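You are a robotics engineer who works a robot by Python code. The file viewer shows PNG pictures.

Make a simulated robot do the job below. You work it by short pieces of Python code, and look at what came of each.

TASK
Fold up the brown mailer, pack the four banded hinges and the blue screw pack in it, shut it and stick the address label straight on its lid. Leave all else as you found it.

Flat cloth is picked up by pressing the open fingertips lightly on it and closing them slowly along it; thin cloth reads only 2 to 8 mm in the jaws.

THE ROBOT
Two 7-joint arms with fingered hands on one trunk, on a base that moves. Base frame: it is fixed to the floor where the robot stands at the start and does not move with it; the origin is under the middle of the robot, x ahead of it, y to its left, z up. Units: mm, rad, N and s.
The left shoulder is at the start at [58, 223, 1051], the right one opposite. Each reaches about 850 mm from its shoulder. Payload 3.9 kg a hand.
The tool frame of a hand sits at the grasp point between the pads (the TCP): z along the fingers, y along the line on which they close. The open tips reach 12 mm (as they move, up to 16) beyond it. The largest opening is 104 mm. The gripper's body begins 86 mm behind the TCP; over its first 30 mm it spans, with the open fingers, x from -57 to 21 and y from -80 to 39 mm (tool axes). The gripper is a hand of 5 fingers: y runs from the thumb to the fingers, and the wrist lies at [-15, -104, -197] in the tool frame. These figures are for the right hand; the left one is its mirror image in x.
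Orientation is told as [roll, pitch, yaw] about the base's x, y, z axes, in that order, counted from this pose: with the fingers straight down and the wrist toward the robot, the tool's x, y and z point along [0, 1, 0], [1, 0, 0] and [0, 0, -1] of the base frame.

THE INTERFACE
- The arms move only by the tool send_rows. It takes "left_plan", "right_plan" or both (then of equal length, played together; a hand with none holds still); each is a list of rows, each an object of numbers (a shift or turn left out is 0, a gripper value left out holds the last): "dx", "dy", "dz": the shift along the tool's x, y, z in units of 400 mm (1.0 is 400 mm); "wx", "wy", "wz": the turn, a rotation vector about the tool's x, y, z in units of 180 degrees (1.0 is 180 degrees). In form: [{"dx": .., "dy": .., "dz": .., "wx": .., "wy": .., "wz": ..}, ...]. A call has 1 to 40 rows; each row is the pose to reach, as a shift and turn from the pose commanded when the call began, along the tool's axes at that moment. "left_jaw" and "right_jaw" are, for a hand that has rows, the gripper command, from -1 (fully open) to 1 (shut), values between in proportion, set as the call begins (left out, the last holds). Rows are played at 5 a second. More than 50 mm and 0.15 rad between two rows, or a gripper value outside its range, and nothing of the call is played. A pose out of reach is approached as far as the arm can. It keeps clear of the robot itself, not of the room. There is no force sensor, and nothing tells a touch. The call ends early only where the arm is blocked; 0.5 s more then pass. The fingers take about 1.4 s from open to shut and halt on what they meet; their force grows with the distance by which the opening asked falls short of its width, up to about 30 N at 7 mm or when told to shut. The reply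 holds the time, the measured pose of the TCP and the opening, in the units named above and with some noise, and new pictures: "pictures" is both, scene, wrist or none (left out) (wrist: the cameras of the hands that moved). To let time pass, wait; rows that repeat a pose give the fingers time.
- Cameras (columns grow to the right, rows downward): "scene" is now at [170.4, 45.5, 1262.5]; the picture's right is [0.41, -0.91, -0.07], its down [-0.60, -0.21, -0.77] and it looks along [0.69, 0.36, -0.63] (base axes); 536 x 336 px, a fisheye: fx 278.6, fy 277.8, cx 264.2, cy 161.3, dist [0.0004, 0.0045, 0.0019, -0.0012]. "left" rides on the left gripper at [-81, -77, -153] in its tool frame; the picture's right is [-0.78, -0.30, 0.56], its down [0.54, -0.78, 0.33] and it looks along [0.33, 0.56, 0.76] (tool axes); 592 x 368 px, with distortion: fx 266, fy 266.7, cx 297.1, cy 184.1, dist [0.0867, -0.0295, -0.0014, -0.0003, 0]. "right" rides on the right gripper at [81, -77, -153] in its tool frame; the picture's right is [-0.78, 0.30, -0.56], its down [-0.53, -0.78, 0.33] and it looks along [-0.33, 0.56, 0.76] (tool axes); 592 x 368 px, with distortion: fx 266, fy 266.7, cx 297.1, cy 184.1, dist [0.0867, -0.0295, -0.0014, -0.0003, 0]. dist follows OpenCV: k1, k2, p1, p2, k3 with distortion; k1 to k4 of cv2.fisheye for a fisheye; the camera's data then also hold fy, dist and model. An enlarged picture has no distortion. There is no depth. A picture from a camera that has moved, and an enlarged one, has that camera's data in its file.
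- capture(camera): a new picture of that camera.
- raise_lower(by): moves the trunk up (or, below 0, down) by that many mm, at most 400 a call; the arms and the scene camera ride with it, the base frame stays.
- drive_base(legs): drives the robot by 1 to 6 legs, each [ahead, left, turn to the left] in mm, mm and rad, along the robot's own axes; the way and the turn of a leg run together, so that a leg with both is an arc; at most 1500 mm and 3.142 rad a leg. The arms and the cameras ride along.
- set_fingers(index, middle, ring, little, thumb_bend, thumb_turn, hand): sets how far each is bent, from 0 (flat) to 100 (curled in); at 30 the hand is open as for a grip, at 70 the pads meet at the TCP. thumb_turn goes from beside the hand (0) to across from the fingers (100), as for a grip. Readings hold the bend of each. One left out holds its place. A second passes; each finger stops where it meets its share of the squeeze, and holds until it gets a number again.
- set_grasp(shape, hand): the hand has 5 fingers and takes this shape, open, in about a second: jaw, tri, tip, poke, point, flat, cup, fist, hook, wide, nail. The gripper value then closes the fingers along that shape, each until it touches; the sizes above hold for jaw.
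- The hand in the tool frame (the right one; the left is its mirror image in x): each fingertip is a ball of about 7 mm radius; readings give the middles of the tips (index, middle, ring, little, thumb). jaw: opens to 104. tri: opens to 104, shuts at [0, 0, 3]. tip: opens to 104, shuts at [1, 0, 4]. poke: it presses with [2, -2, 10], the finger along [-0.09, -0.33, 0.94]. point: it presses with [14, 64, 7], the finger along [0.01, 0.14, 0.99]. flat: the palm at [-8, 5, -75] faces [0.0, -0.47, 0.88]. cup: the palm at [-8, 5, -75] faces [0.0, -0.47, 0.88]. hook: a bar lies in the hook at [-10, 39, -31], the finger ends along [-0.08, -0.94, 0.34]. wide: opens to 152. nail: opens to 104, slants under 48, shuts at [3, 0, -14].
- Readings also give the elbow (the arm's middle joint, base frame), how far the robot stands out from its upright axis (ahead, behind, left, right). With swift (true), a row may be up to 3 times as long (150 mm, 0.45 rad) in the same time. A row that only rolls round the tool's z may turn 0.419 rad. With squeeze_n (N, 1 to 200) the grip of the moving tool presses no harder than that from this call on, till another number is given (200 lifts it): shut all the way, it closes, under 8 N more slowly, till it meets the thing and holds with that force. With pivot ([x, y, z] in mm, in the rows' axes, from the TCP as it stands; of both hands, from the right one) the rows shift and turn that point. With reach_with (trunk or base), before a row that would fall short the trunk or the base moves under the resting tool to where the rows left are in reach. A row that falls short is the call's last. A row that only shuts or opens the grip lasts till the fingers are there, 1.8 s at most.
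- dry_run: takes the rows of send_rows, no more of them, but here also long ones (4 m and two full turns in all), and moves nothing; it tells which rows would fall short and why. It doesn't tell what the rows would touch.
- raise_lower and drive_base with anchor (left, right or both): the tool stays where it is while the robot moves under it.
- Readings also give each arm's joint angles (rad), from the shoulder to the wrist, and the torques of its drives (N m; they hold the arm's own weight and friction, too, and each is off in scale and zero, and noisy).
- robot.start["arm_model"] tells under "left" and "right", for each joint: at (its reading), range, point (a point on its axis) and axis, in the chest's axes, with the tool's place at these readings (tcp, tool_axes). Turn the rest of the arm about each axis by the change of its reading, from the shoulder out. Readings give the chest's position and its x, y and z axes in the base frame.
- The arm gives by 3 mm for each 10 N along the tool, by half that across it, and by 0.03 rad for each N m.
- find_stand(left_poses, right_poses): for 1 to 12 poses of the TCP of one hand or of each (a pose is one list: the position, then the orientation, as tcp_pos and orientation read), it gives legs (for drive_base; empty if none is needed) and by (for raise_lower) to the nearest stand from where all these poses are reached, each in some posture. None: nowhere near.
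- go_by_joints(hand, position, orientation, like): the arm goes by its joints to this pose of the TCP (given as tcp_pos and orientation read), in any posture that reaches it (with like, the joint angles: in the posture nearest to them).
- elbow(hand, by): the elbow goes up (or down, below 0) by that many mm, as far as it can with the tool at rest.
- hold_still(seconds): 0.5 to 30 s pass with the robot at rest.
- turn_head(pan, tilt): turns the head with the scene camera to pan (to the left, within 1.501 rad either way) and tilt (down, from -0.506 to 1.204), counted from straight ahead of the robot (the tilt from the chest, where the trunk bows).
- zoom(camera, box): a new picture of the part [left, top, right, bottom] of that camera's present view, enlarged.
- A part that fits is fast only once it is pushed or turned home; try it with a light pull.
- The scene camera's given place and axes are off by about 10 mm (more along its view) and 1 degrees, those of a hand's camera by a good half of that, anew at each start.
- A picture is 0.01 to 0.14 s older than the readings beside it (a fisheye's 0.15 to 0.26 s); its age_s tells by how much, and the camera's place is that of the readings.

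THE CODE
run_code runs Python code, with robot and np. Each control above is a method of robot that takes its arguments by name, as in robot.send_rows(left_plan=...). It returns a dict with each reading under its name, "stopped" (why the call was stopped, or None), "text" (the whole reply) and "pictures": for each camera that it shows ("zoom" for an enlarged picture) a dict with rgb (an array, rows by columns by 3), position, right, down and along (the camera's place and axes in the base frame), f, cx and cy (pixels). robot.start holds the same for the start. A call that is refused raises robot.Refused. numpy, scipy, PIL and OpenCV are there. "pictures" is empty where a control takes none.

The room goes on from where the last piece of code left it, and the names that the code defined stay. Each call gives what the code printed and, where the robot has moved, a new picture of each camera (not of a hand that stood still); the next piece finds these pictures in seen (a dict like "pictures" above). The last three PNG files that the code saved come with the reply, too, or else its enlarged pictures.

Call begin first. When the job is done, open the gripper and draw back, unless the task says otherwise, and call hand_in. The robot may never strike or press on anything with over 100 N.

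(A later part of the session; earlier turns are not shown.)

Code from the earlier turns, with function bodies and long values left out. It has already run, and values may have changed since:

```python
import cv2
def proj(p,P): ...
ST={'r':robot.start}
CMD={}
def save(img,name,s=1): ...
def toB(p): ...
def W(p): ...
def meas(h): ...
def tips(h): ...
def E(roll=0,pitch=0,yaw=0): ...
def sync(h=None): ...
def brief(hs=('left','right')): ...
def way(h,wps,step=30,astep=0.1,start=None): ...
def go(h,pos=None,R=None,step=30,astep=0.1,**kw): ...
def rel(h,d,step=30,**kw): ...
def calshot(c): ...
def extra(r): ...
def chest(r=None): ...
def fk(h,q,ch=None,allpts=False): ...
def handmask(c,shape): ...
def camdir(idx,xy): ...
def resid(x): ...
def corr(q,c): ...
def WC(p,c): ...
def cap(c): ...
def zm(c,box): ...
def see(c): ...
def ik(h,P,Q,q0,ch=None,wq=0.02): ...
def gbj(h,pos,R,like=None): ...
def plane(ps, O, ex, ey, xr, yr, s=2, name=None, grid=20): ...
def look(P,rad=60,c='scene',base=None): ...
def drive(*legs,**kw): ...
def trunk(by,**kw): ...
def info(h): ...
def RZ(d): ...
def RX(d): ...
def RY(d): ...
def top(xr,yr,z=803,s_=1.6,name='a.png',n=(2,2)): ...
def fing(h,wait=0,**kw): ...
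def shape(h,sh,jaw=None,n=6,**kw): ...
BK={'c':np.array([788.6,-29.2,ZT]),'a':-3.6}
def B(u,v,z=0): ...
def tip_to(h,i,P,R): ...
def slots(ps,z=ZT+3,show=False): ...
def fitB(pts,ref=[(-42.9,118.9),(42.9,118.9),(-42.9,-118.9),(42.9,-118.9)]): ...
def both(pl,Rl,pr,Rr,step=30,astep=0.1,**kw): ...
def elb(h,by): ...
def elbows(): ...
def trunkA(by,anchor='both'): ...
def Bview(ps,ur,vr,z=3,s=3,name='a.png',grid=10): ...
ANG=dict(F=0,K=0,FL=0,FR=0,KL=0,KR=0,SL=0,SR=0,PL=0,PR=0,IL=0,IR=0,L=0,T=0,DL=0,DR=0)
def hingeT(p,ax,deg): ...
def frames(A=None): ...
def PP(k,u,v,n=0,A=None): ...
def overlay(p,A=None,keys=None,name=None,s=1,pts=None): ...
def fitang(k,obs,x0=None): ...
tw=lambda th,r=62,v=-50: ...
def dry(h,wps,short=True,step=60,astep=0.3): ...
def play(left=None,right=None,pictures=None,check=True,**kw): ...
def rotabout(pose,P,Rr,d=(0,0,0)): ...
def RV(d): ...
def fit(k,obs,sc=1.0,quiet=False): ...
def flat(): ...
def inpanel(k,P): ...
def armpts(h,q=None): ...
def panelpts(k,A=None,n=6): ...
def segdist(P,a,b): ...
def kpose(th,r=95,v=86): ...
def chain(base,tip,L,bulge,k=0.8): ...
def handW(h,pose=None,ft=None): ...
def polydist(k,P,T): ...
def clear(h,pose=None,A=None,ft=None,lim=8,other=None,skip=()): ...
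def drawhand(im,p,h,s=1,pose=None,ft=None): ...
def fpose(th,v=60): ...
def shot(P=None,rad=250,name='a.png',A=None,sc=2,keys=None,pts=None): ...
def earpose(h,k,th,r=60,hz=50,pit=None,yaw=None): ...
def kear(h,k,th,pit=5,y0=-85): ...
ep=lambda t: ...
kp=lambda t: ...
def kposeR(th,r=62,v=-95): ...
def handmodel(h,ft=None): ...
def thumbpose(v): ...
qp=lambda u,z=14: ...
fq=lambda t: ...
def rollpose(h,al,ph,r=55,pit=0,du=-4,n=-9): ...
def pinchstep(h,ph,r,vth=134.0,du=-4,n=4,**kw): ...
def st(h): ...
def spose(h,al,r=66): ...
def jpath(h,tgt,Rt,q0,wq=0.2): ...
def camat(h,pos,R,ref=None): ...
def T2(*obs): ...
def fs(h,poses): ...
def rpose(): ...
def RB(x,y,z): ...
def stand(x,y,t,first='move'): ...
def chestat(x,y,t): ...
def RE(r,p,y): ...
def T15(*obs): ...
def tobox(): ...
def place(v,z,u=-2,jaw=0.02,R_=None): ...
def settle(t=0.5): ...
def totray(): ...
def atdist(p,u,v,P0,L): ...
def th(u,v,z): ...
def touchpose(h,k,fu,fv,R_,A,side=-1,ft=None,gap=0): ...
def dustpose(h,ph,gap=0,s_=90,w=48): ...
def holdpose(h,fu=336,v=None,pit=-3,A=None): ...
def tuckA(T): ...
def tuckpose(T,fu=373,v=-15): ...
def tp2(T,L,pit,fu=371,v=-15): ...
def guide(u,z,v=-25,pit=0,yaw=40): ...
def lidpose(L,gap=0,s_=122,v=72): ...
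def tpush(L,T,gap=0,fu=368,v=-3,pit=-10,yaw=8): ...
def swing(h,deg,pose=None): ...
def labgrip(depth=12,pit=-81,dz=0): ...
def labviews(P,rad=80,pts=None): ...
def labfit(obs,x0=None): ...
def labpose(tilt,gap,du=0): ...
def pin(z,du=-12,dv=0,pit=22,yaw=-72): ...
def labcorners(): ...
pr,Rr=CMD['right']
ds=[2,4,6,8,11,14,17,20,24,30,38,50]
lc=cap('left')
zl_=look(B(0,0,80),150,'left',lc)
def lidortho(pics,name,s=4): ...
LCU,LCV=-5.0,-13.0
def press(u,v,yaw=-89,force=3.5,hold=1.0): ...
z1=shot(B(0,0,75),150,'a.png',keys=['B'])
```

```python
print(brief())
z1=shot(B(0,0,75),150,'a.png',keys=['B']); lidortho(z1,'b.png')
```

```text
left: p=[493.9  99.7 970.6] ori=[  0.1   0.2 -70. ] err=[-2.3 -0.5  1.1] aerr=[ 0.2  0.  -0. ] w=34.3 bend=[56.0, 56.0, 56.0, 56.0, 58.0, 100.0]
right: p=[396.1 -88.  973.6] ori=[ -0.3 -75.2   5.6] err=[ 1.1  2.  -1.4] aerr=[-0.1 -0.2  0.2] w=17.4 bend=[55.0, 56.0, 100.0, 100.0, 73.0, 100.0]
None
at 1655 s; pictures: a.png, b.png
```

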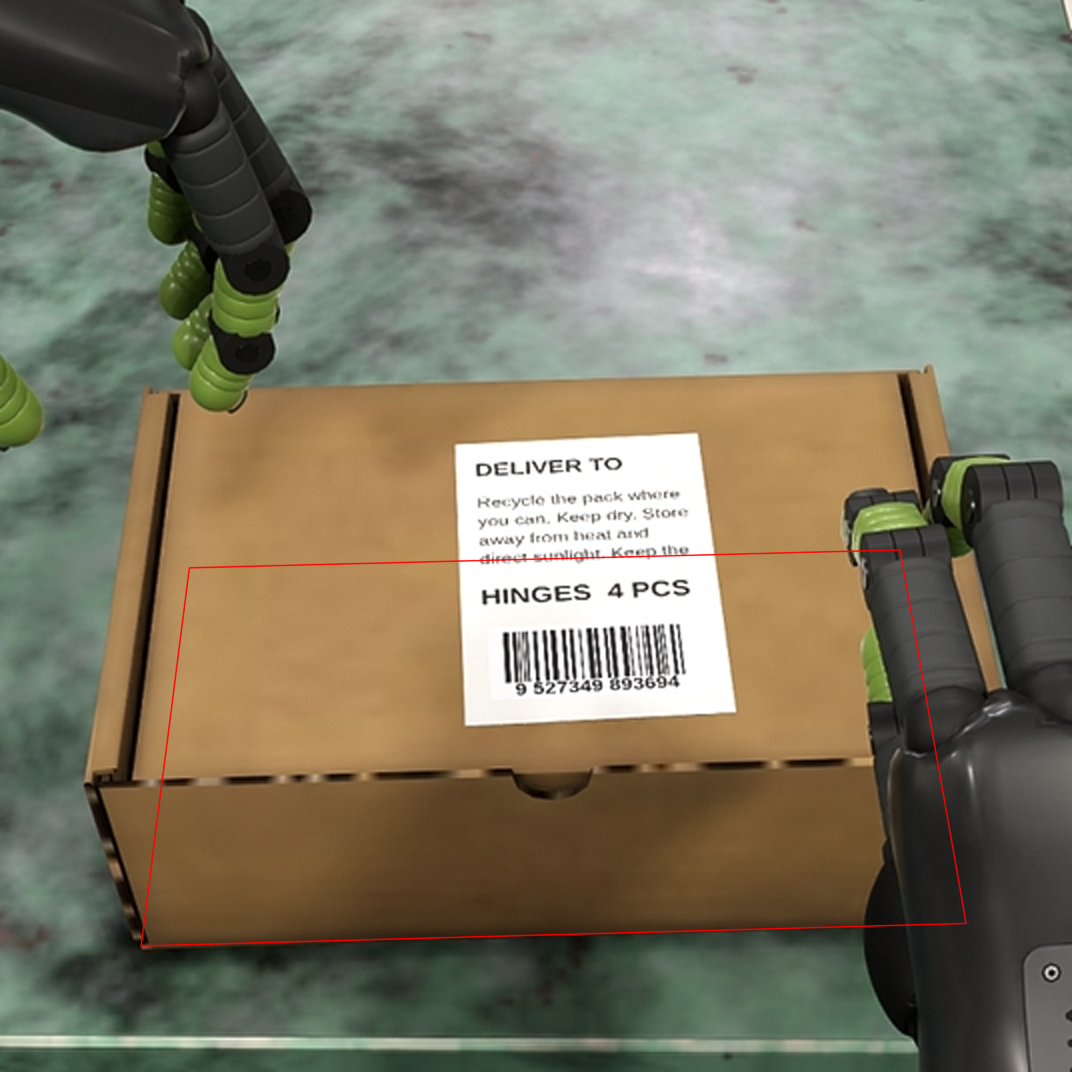

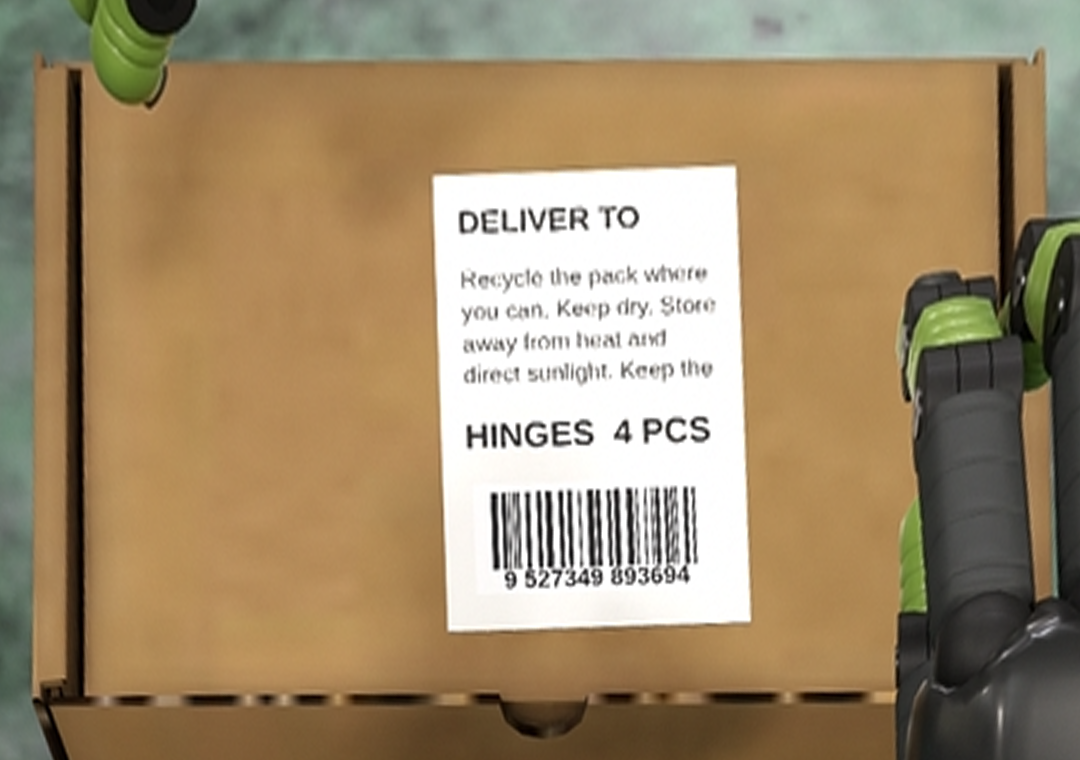

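```python
R_=E(0,0,-89+BK['a'])
print(dry('left',[(B(-48,-13,150),R_),(B(-48,-13,84),R_),(B(-48,-13,104),R_),(B(22,-13,104),R_),(B(22,-13,84),R_)]))
print(tips('left').round(0), tips('right').round(0))
print(elbows())
```

```text
[9] every row is in reach
[[497.  74. 967.]
 [513.  80. 967.]
 [528.  84. 970.]
 [543.  88. 983.]
 [485. 124. 968.]] [[ 407.  -80.  998.]
 [ 407.  -98.  997.]
 [ 334. -118.  987.]
 [ 330. -130.  987.]
 [ 397.  -88.  968.]]
elbows [ 267.  365. 1013.] [ -14. -311.  786.]
None
at 1655 s; pictures: scene
```

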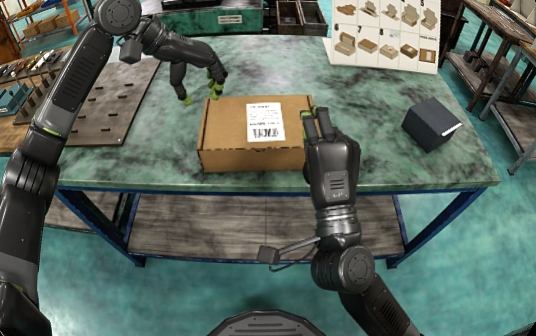

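```python
for u in (-48,22):
    print([c for c in clear('left',(B(u,-13,100),R_)) if 'other' in c[0]])
go('left',B(-48,-13,150),R_,step=25)
press(-48,-13)
z1=shot(B(0,0,75),150,'a.png',keys=[])
press(18,-13)
press(38,-13)
go('left',B(-20,110,170),E(0,0,-70),step=20); settle(1)
z2=shot(B(0,0,75),150,'b.png',keys=[]); lidortho(z2,'c.png')
```

```text
[]
[]
press -48 -13 z 84 err 6.0 [[-55.0, -39.0, 87.0], [-37.0, -40.0, 87.0], [-22.0, -39.0, 90.0], [-50.0, 13.0, 87.0]]
press 18 -13 z 89 err 4.4 [[12.0, -38.0, 90.0], [29.0, -38.0, 89.0], [45.0, -38.0, 92.0], [17.0, 14.0, 90.0]]
press 38 -13 z 86 err 6.4 [[31.0, -40.0, 89.0], [48.0, -40.0, 88.0], [64.0, -40.0, 92.0], [36.0, 12.0, 89.0]]
at 1682 s; pictures: scene, a.png, b.png, c.png
```

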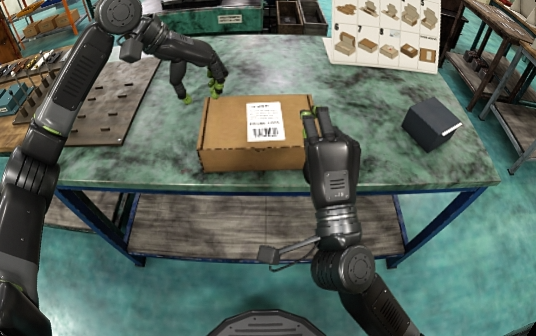

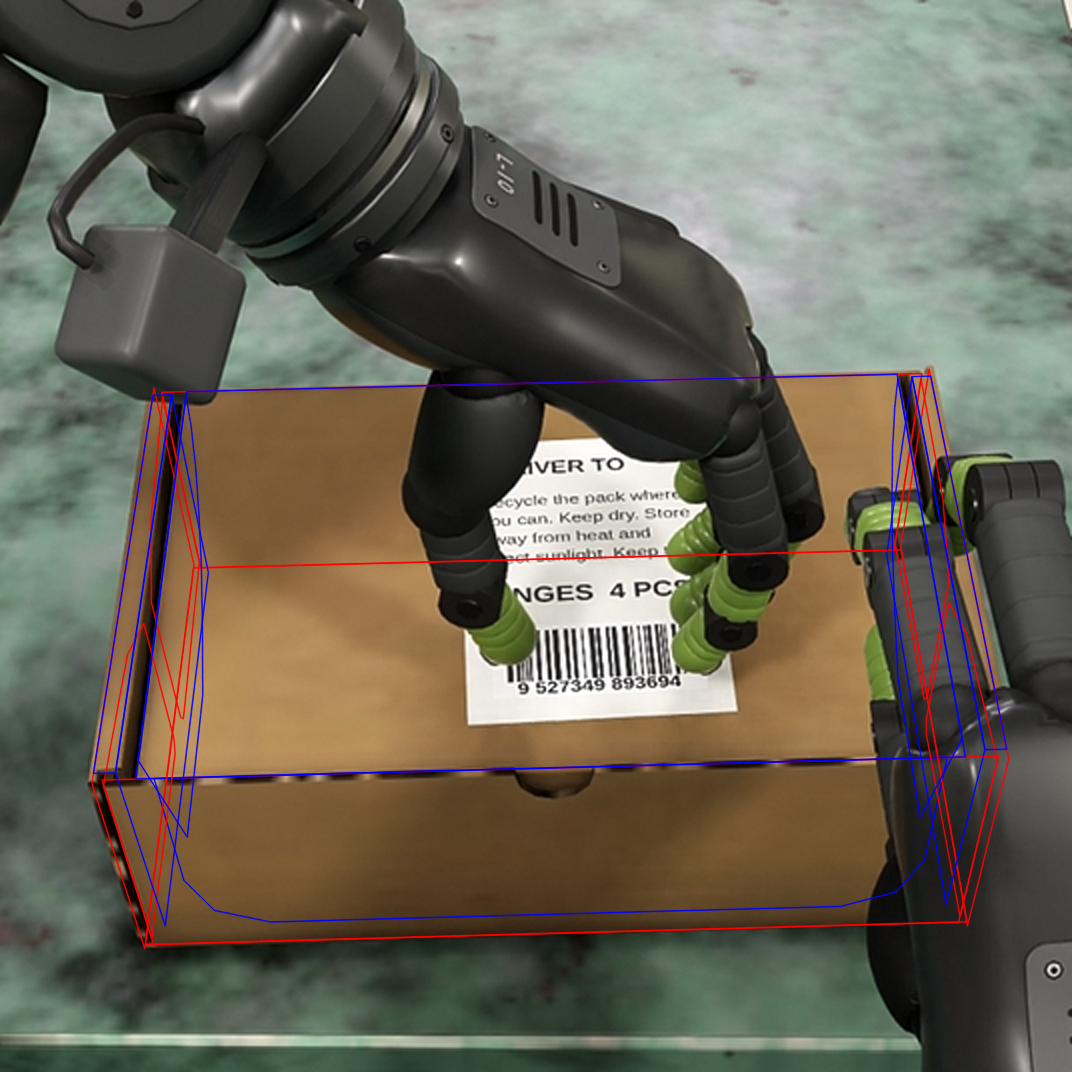

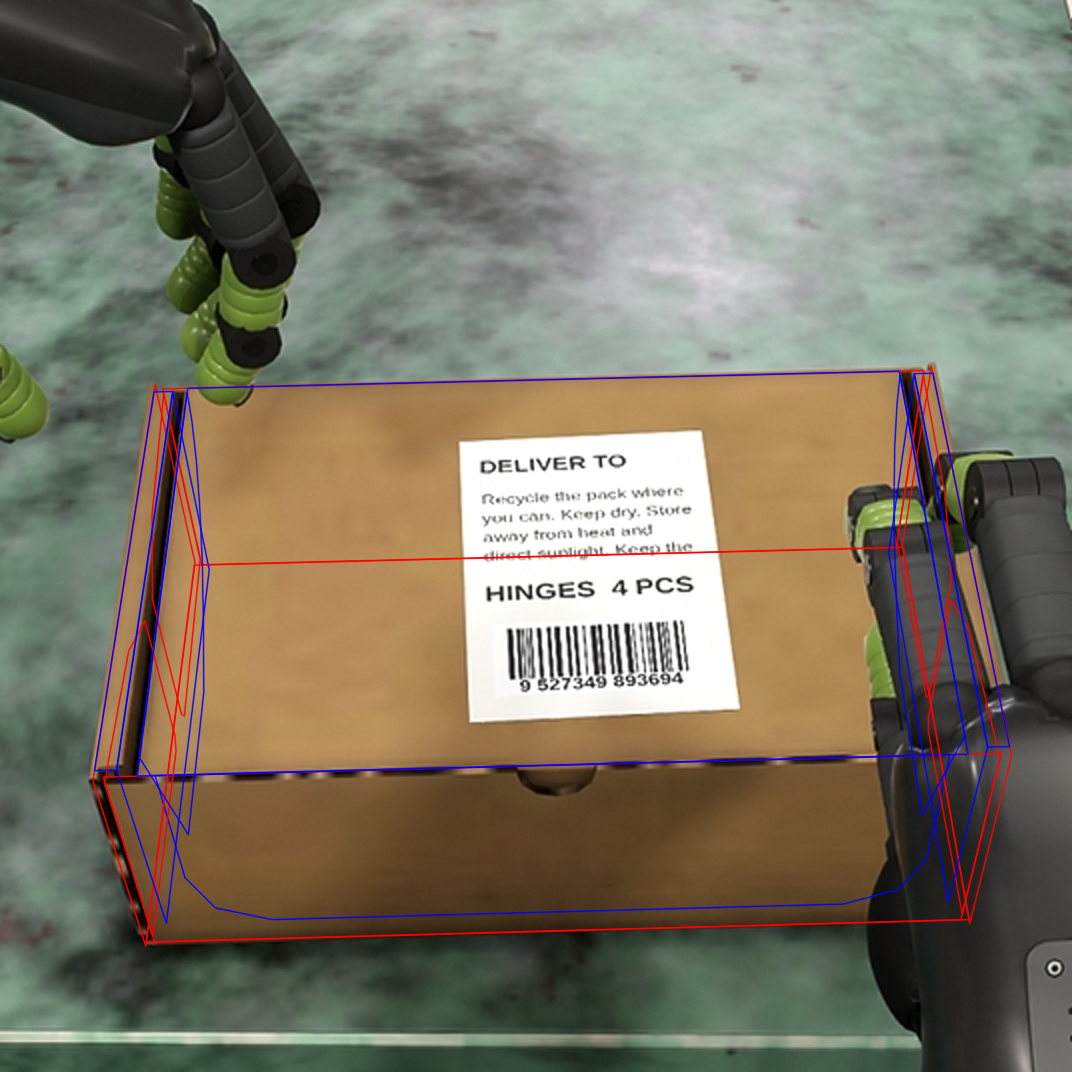

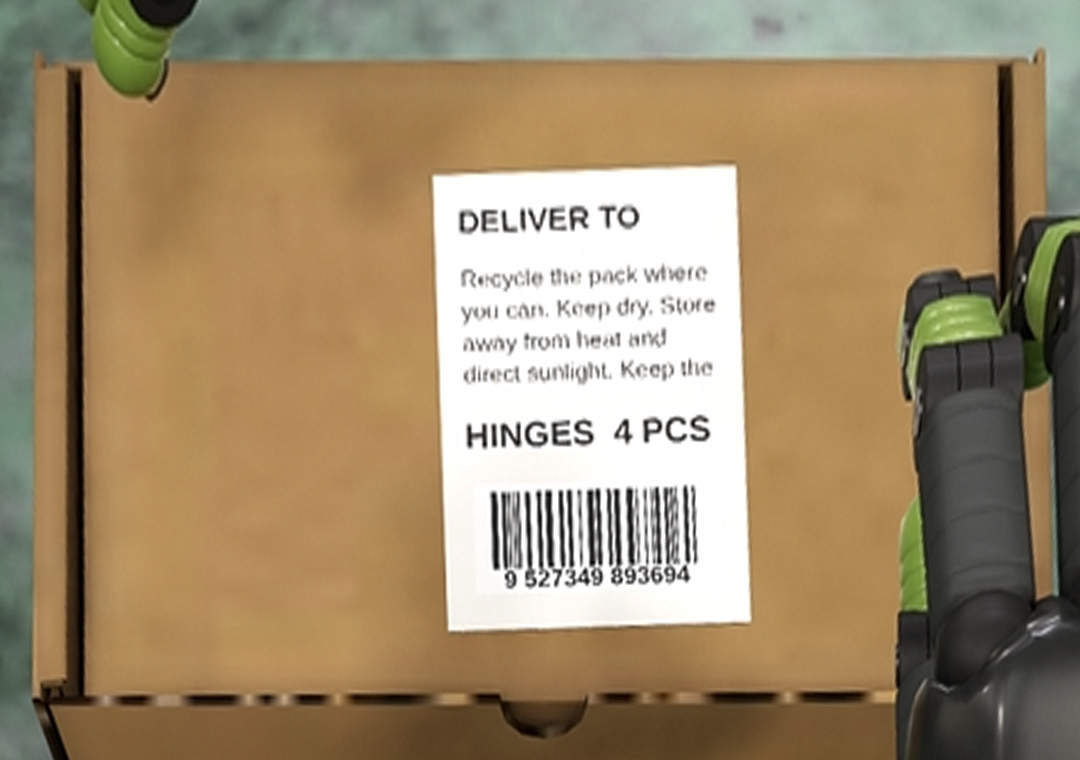

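```python
play(left=[CMD['left']]*6,left_jaw=0.8); settle(0.5); print(ST['r']['left_width'], ST['r']['left_fingertips'])
go('left',B(-48,-13,150),R_,step=25)
for u in (-48,-20,6,32):
    press(u,-13,force=3.0,hold=0.8)
go('left',B(-20,110,170),E(0,0,-70),step=20); settle(1)
z2=shot(B(0,0,75),150,'b.png',keys=['B']); lidortho(z2,'c.png')
```

```text
10.4 [[-5.5, 11.6, 3.8], [10.8, 11.9, 3.5], [27.8, 12.8, 0.0], [43.0, 15.0, -12.5], [0.4, -13.0, 3.9]]
press -48 -13 z 84 err 5.7 [[-56.0, -23.0, 85.0], [-38.0, -22.0, 86.0], [-22.0, -25.0, 88.0], [-50.0, -3.0, 86.0]]
press -20 -13 z 86 err 4.1 [[-27.0, -26.0, 88.0], [-11.0, -26.0, 88.0], [6.0, -26.0, 92.0], [-22.0, -1.0, 89.0]]
press 6 -13 z 89 err 3.3 [[-1.0, -25.0, 88.0], [16.0, -26.0, 89.0], [33.0, -25.0, 92.0], [5.0, 2.0, 89.0]]
press 32 -13 z 86 err 4.5 [[25.0, -24.0, 88.0], [41.0, -23.0, 89.0], [58.0, -25.0, 92.0], [30.0, 1.0, 89.0]]
at 1716 s; pictures: scene, left, b.png, c.png
```

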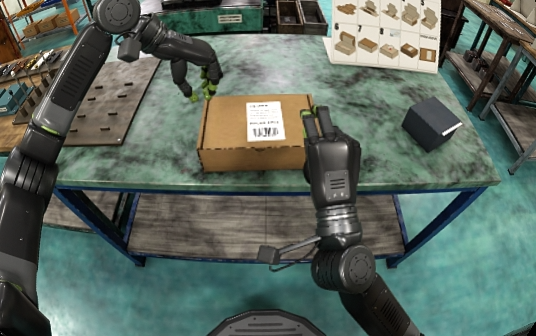

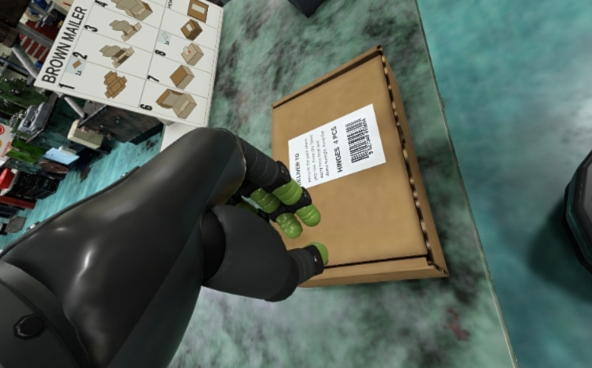

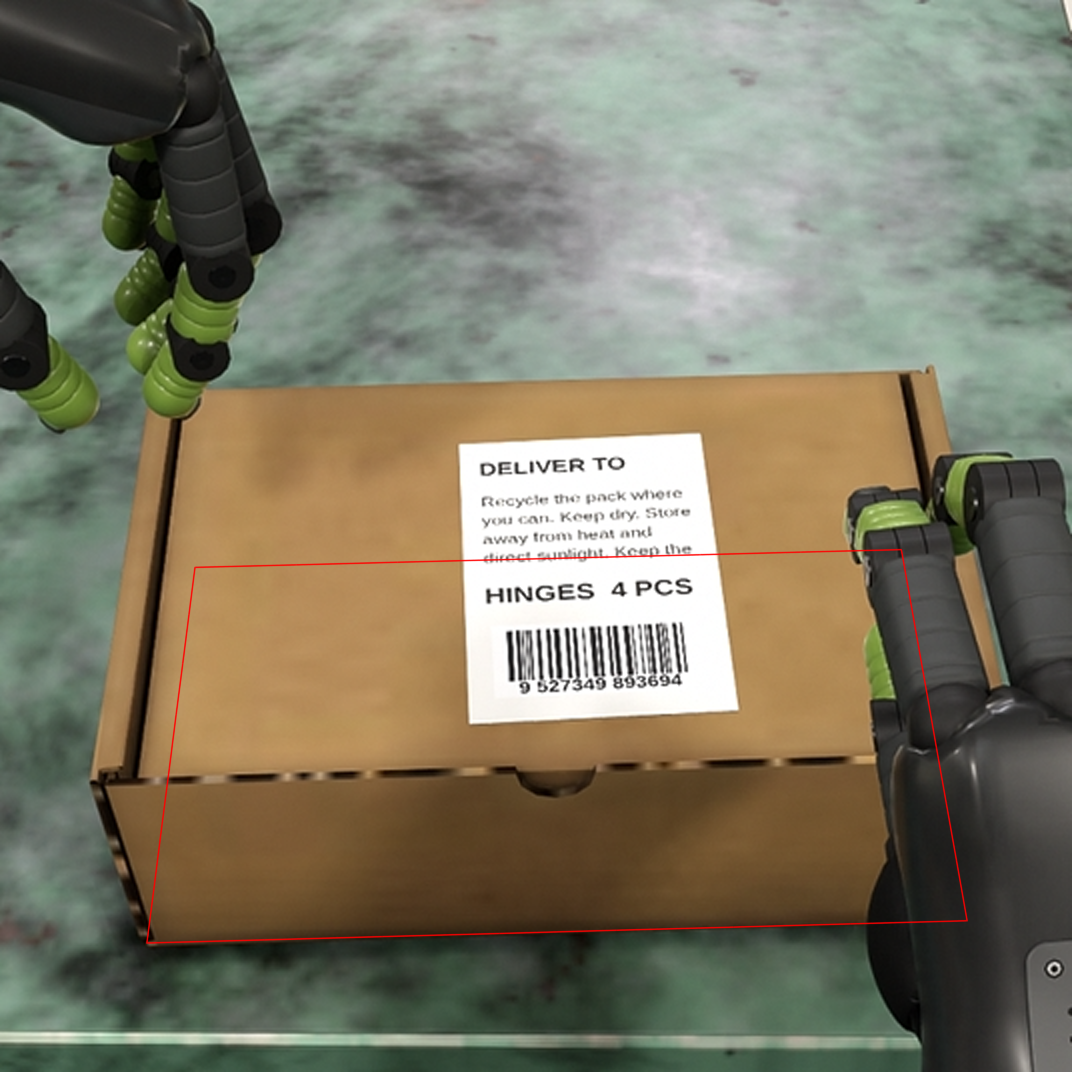

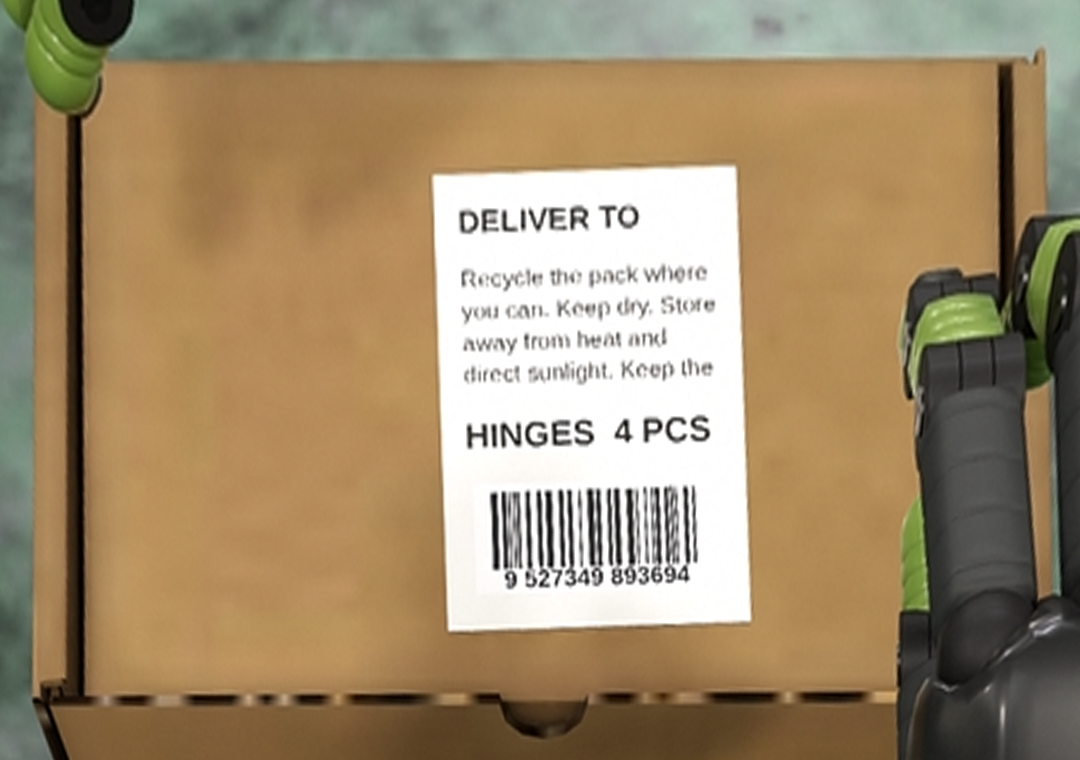

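```python
go('left',B(-12,-17,150),R_,step=25); go('left',B(-12,-17,104),R_,step=15); settle(0.5); e0=meas('left')[0][2]-CMD['left'][0][2]
for z in (94,92,91,90,89,88,87):
    go('left',B(-12,-17,z),R_); settle(0.5); e=meas('left')[0][2]-CMD['left'][0][2]-e0
    print(z,round(e,1))
    if e>1.4: break
p0=meas('left')[0].copy()
go('left',B(-12,-5,z),R_,step=2); settle(0.5); print('slid',(meas('left')[0]-p0).round(1), 'err',(meas('left')[0]-CMD['left'][0]).round(1))
go('left',B(-12,-5,150),R_,step=10)
go('left',B(-20,130,190),E(0,0,-70),step=20); settle(1)
z2=shot(B(0,0,75),150,'b.png',keys=['B']); lidortho(z2,'c.png')
zb=robot.zoom(camera='scene',box=[320,0,470,90]); save(zb['pictures']['zoom']['rgb'],'d.png')
```

```text
94 1.4
92 1.0
91 0.9
90 -0.1
89 1.3
88 2.1
slid [-0.6 10.2  1.1] err [-1.3 -1.5  3.9]
at 1733 s; pictures: scene, left, b.png, c.png, d.png
```

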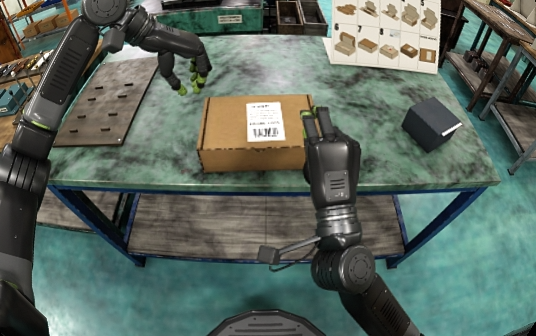

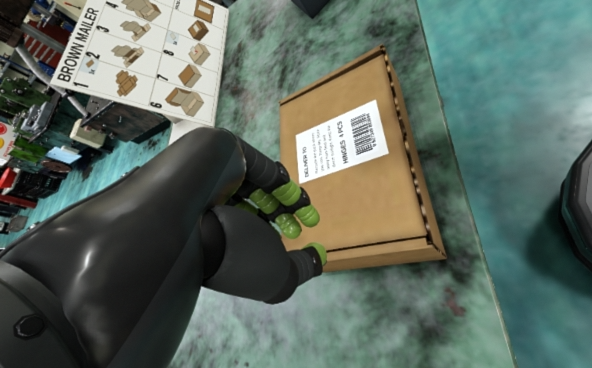

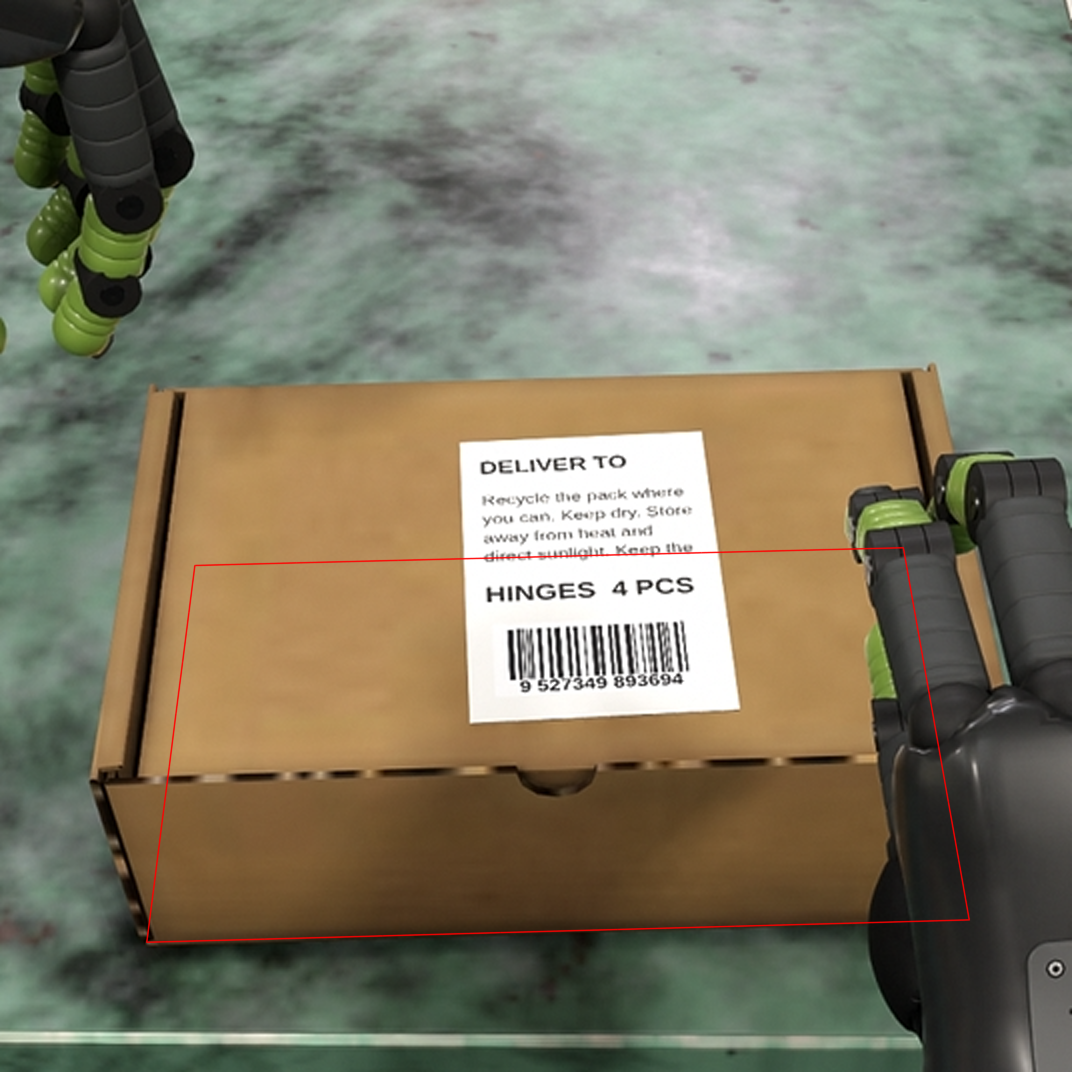

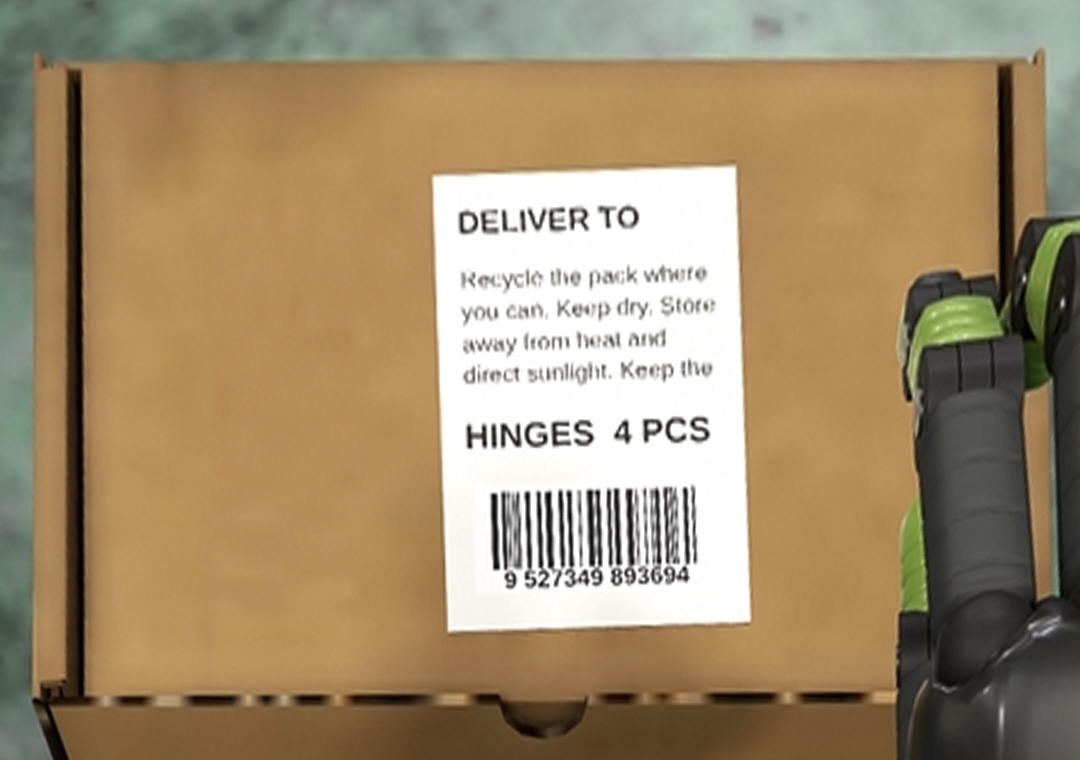

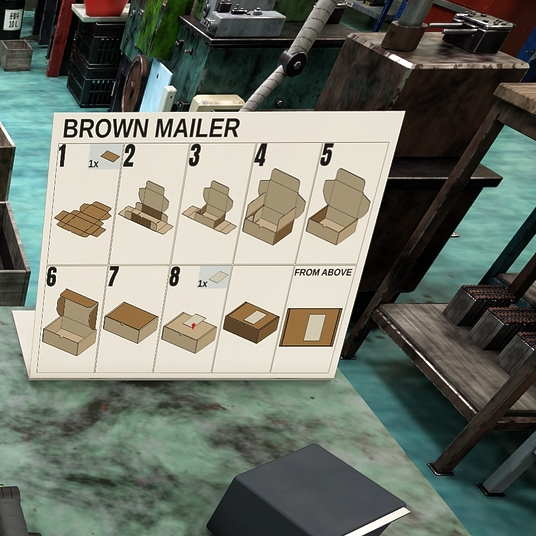

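```python
print(dry('left',[(np.array([440,220,1040.]),E(0,0,-60)),(np.array([380,250,1040.]),E(0,0,-55))]))
print(dry('right',[(np.array([395,-110,1020.]),E(0,-75,5)),(np.array([385,-160,1030.]),E(0,-75,5))]))
print(ST['r']['text'][-900:])
```

```text
[5] every row is in reach
[2] right hand would fall short: row 2 (row 2: joint 4 at its end (1 is at the shoulder); short by 28.0 mm and 0.0 rad; the last pose is in reach with the trunk moved by 50.0 mm; with reach_with the robot looks for a place from which the rows are in reach)
.344, 0.571, -0.749, 1.513, 1.496, -1.578, -0.424]
left_joint torques: [11.6, 1.4, 6.79, 1.66, 0.36, 0.74, 0.03]
left_elbow: [129.0, 857.7, 1022.3]
right_tcp_pos: [388.8, 450.5, 973.6]
right_orientation: [-0.008, -1.313, 0.393]
right_width: 17.4
right_shape: fingers
right_bend: [55.0, 56.0, 100.0, 100.0, 73.0, 100.0]
right_fingertips: [[6.9, 26.6, 5.4], [-11.4, 25.0, 3.6], [-24.7, -3.7, -66.3], [-35.9, -4.4, -70.6], [-0.5, -5.4, 2.8]]
right_joint angles: [0.026, 0.26, -0.649, 2.346, 1.84, 0.627, -1.974]
right_joint torques: [4.4, -1.12, 1.39, 6.45, -0.7, -0.16, -0.12]
right_elbow: [60.4, 120.7, 785.6]
trunk travel left (down, up): [-223.0, 168.0]
robot x, y, heading: [-54.9, 392.7, 0.297]
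stands out: [607.0, 406.0, 470.0, 369.0]
chest position: [-55.4, 394.7, 1106.0]
chest axes: [[0.9509, 0.2913, -0.104], [-0.293, 0.9561, -0.0006], [0.0993, 0.031, 0.9946]]
head pan, tilt: [-0.002, 0.798]
at 1733 s; pictures: scene
```

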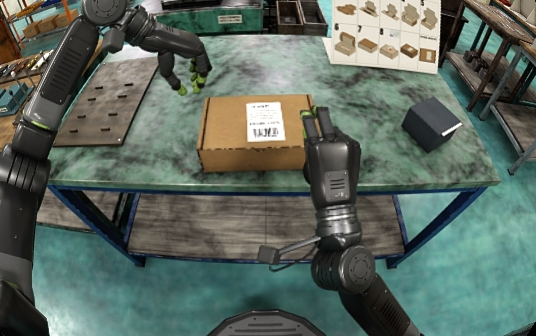

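```python
play(left=way('left',[(np.array([440,220,1040.]),E(0,0,-60)),(np.array([380,250,1040.]),E(0,0,-55))],25,0.1),left_jaw=-1)
trunk(60)
brief(); elbows()
shape('right','jaw',-1)
drive([-50,0,0])
brief(); elbows(); print(tips('right').round(0)); print(ST['r']['stands out'])
settle(5)
z2=shot(B(0,0,60),170,'b.png',keys=['B'])
```

```text
chest [ -62.769  -12.372 1168.7  ] [-283.0, 108.0]
left: p=[ 378.2  250.4 1100.6] ori=[ -0.1  -0.1 -54.8] err=[0. 0. 0.] aerr=[0. 0. 0.] w=98.0 bend=[30.0, 30.0, 30.0, 30.0, 35.0, 97.0]
right: p=[ 395.4  -88.5 1034. ] ori=[ -0.5 -75.3   5.8] err=[0. 0. 0.] aerr=[0. 0. 0.] w=17.4 bend=[55.0, 56.0, 100.0, 100.0, 73.0, 100.0]
elbows [ 152.  480. 1096.] [  11. -344.  858.]
right jaw [31.0, 30.0, 30.0, 31.0, 35.0, 97.0] [[6.2, 56.9, 3.3], [-11.3, 59.0, 3.5], [-28.1, 59.5, 0.4], [-43.8, 55.9, -18.8], [-0.2, -58.9, 0.7]] 95.7
robot at [-95.055 -10.23 ] 0.0030000000000000027
left: p=[ 327.2  251.4 1100.1] ori=[ -0.1  -0.1 -55. ] err=[0. 0. 0.] aerr=[0. 0. 0.] w=98.0 bend=[30.0, 30.0, 30.0, 30.0, 35.0, 97.0]
right: p=[ 345.3  -88.8 1033.4] ori=[ -0.5 -75.3   5.7] err=[0. 0. 0.] aerr=[0. 0. 0.] w=95.7 bend=[31.0, 30.0, 30.0, 31.0, 35.0, 97.0]
elbows [ 102.  476. 1094.] [ -36. -343.  858.]
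[[ 362.  -81. 1088.]
 [ 365.  -98. 1090.]
 [ 363. -115. 1091.]
 [ 345. -133. 1092.]
 [ 331.  -90.  976.]]
[502.0, 377.0, 573.0, 404.0]
at 1752 s; pictures: scene, right, left, b.png
```

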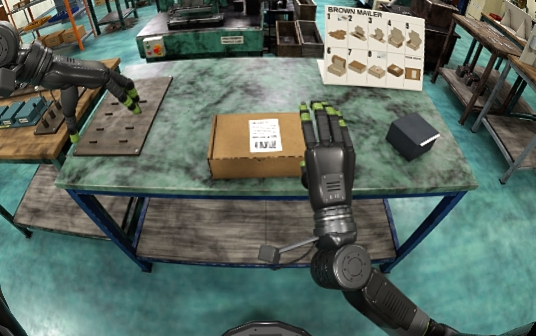

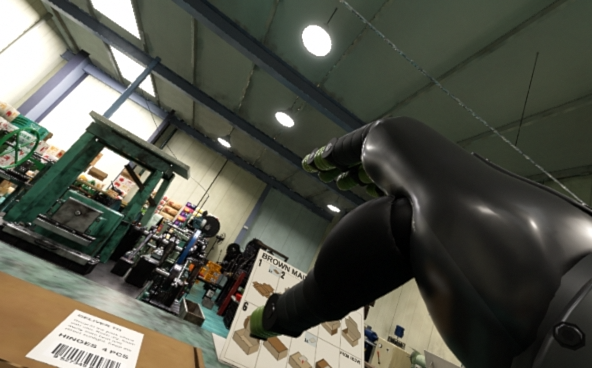

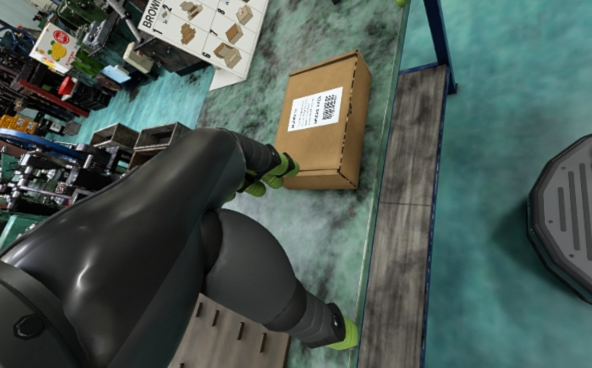

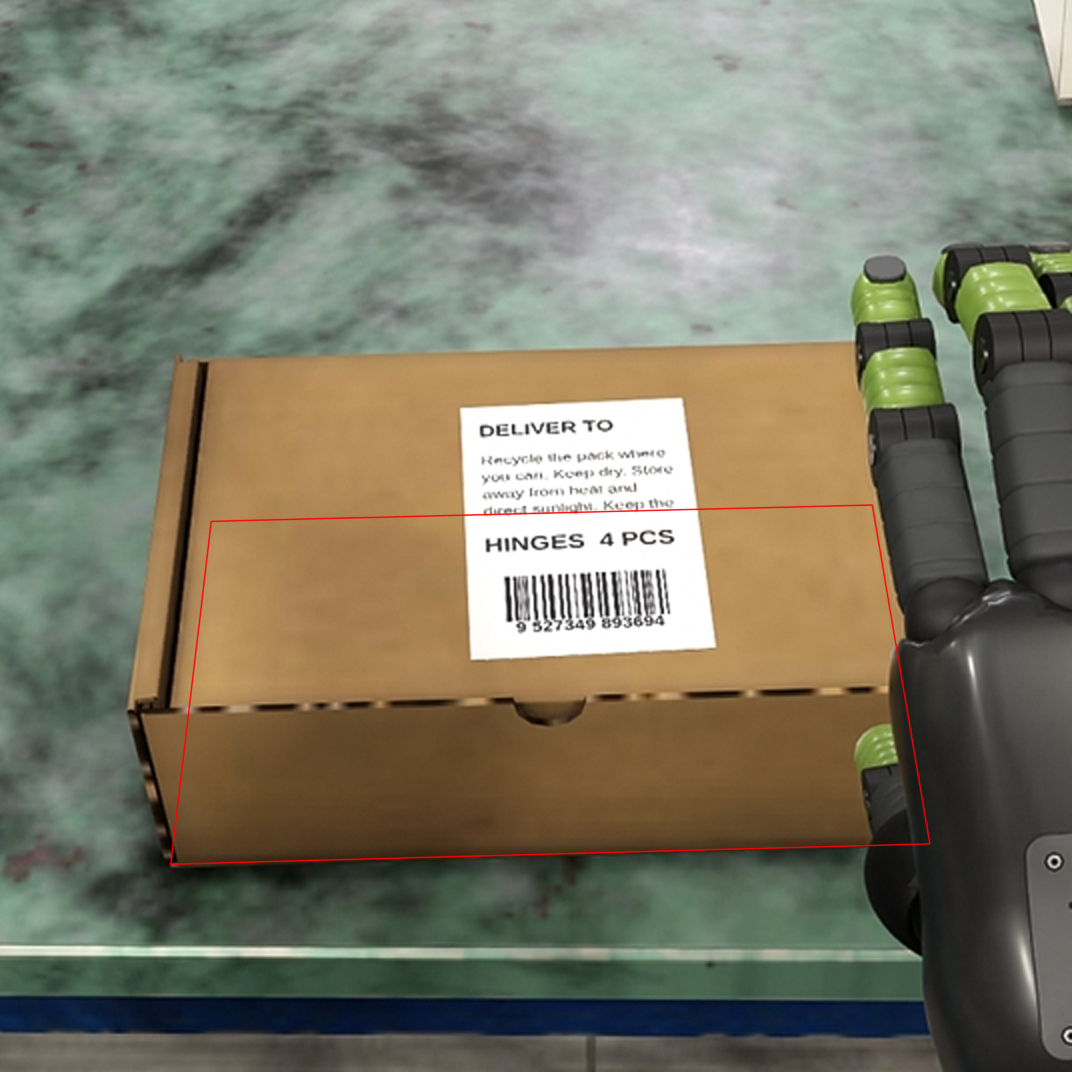

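```python
wp=[(np.array([355,-160,1025.]),E(0,-72,-6)),(np.array([360,-250,1020.]),E(0,-70,-18))]
d=dry('right',wp); print(d)
if 'every row' in d:
    play(right=way('right',wp,20,0.08))
brief(); elbows(); print(ST['r']['stands out'])
settle(6)
z2=shot(B(0,0,60),170,'b.png',keys=['B']); lidortho(z2,'c.png')
zl=robot.zoom(camera='left',box=[260,35,390,200]); save(cv2.resize(zl['pictures']['zoom']['rgb'],None,fx=1.6,fy=1.6,interpolation=cv2.INTER_CUBIC),'d.png')
```

```text
[4] every row is in reach
left: p=[ 327.1  251.2 1100.2] ori=[  0.1   0.  -54.9] err=[-0.1 -0.2  0.1] aerr=[ 0.1 -0.1  0.1] w=98.0 bend=[30.0, 30.0, 30.0, 30.0, 35.0, 97.0]
right: p=[ 360.7 -251.  1020.1] ori=[  0.3 -70.1 -18.3] err=[ 0.7 -1.   0.1] aerr=[ 0.1 -0.1 -0.1] w=95.7 bend=[31.0, 30.0, 30.0, 31.0, 35.0, 97.0]
elbows [ 102.  476. 1094.] [ -63. -382.  873.]
[502.0, 377.0, 573.0, 441.0]
at 1766 s; pictures: scene, right, b.png, c.png, d.png
```

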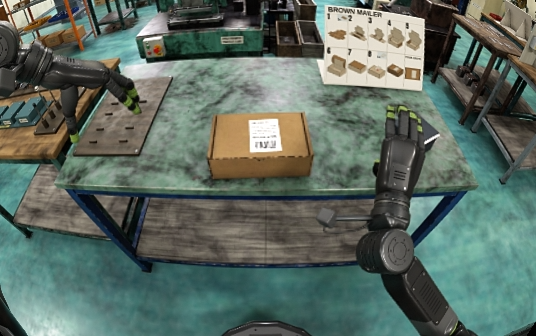

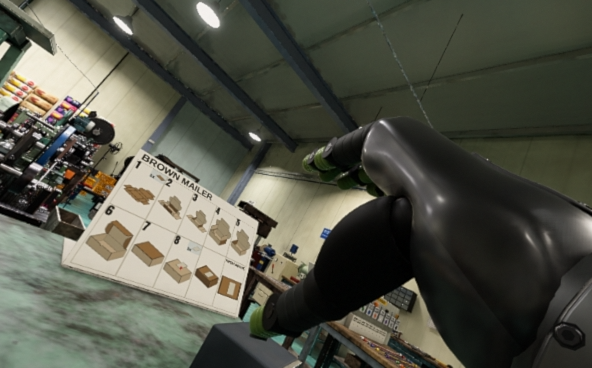

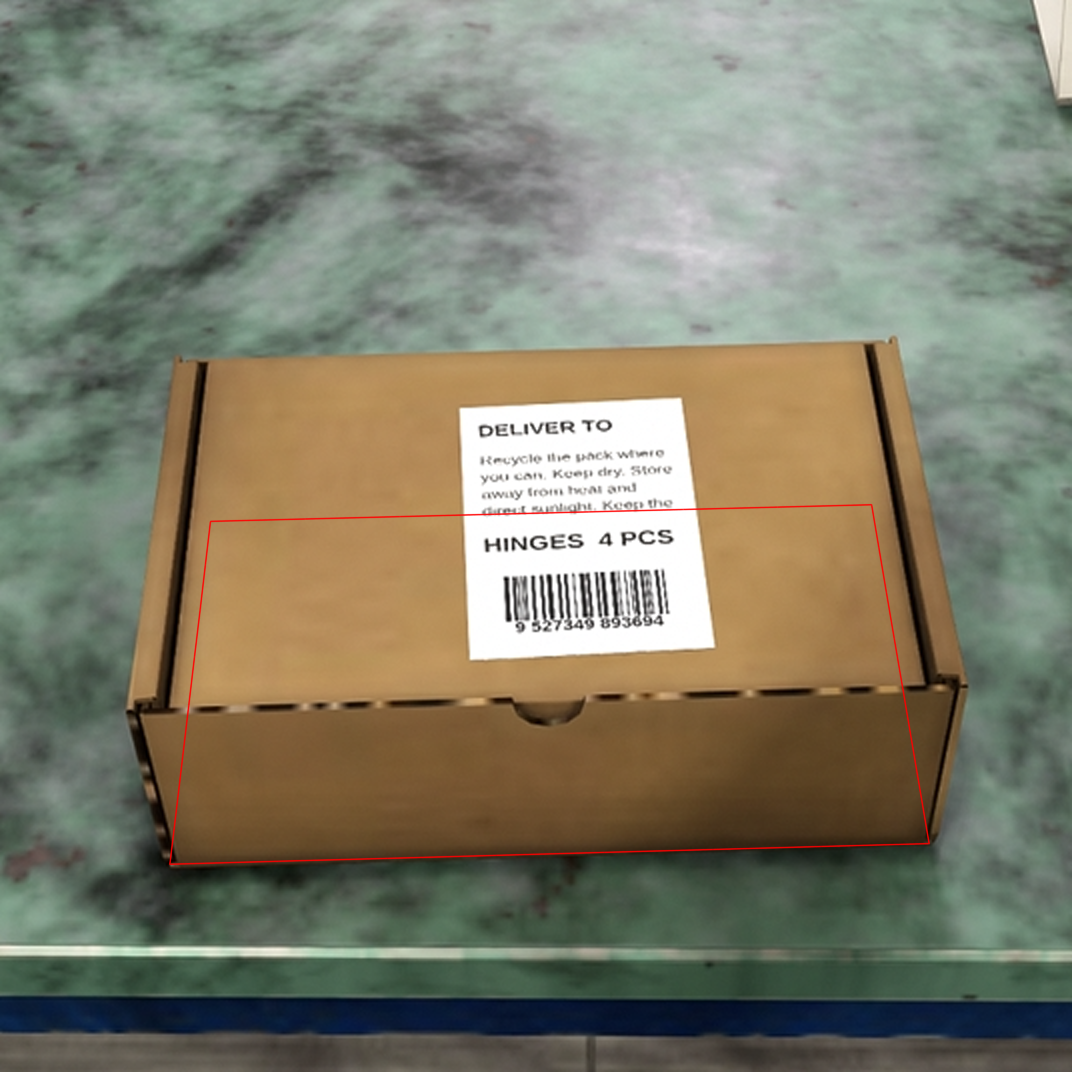

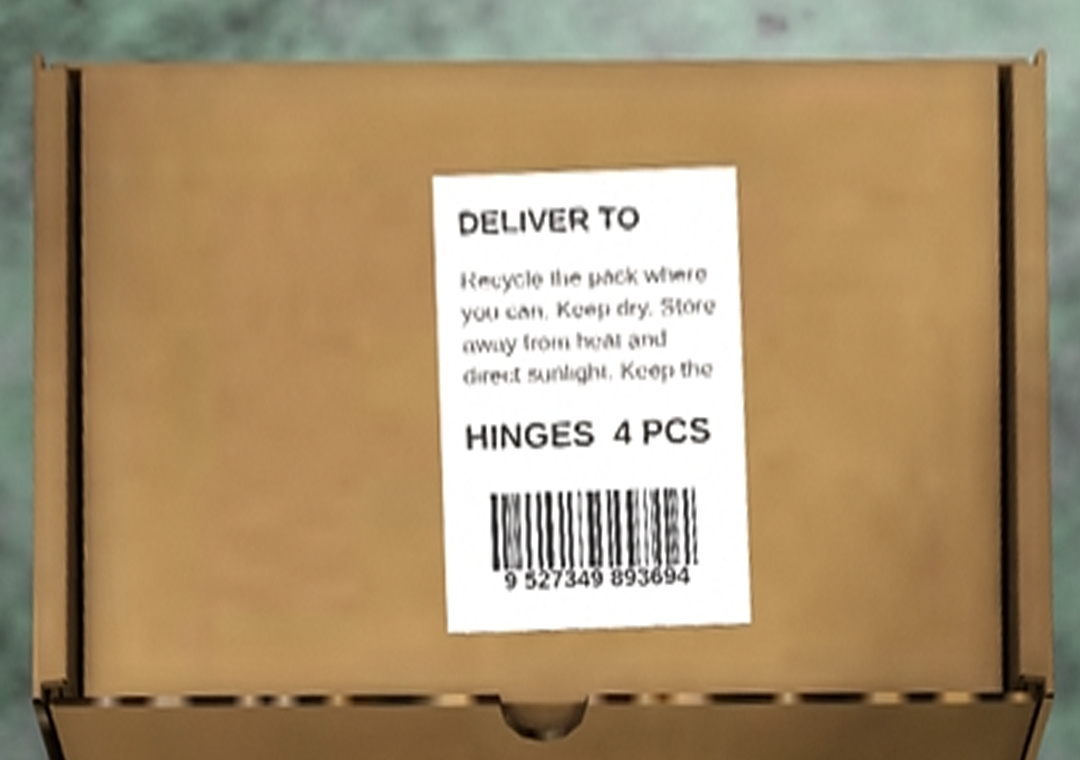

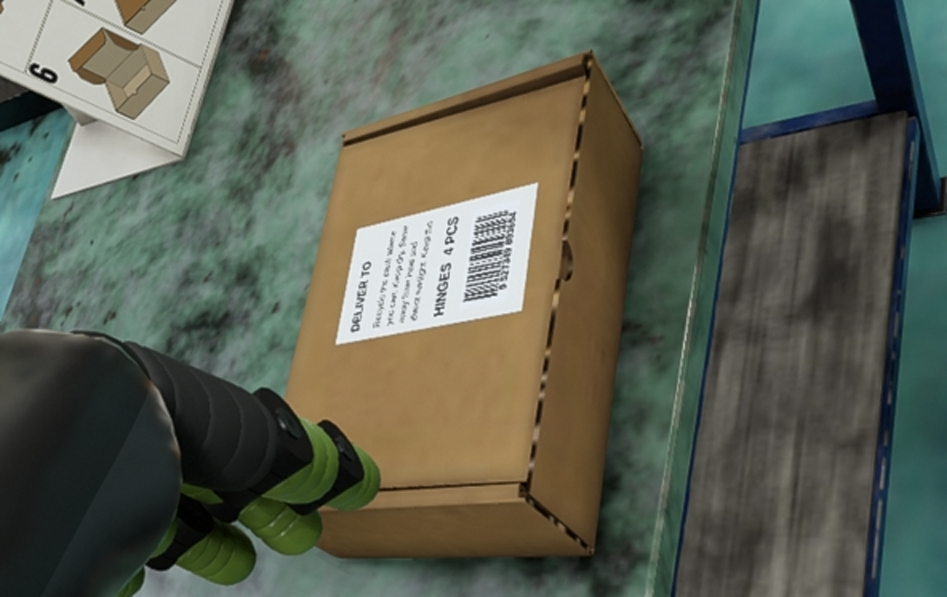

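Request:
hand_in()

```text
Handed in.
```

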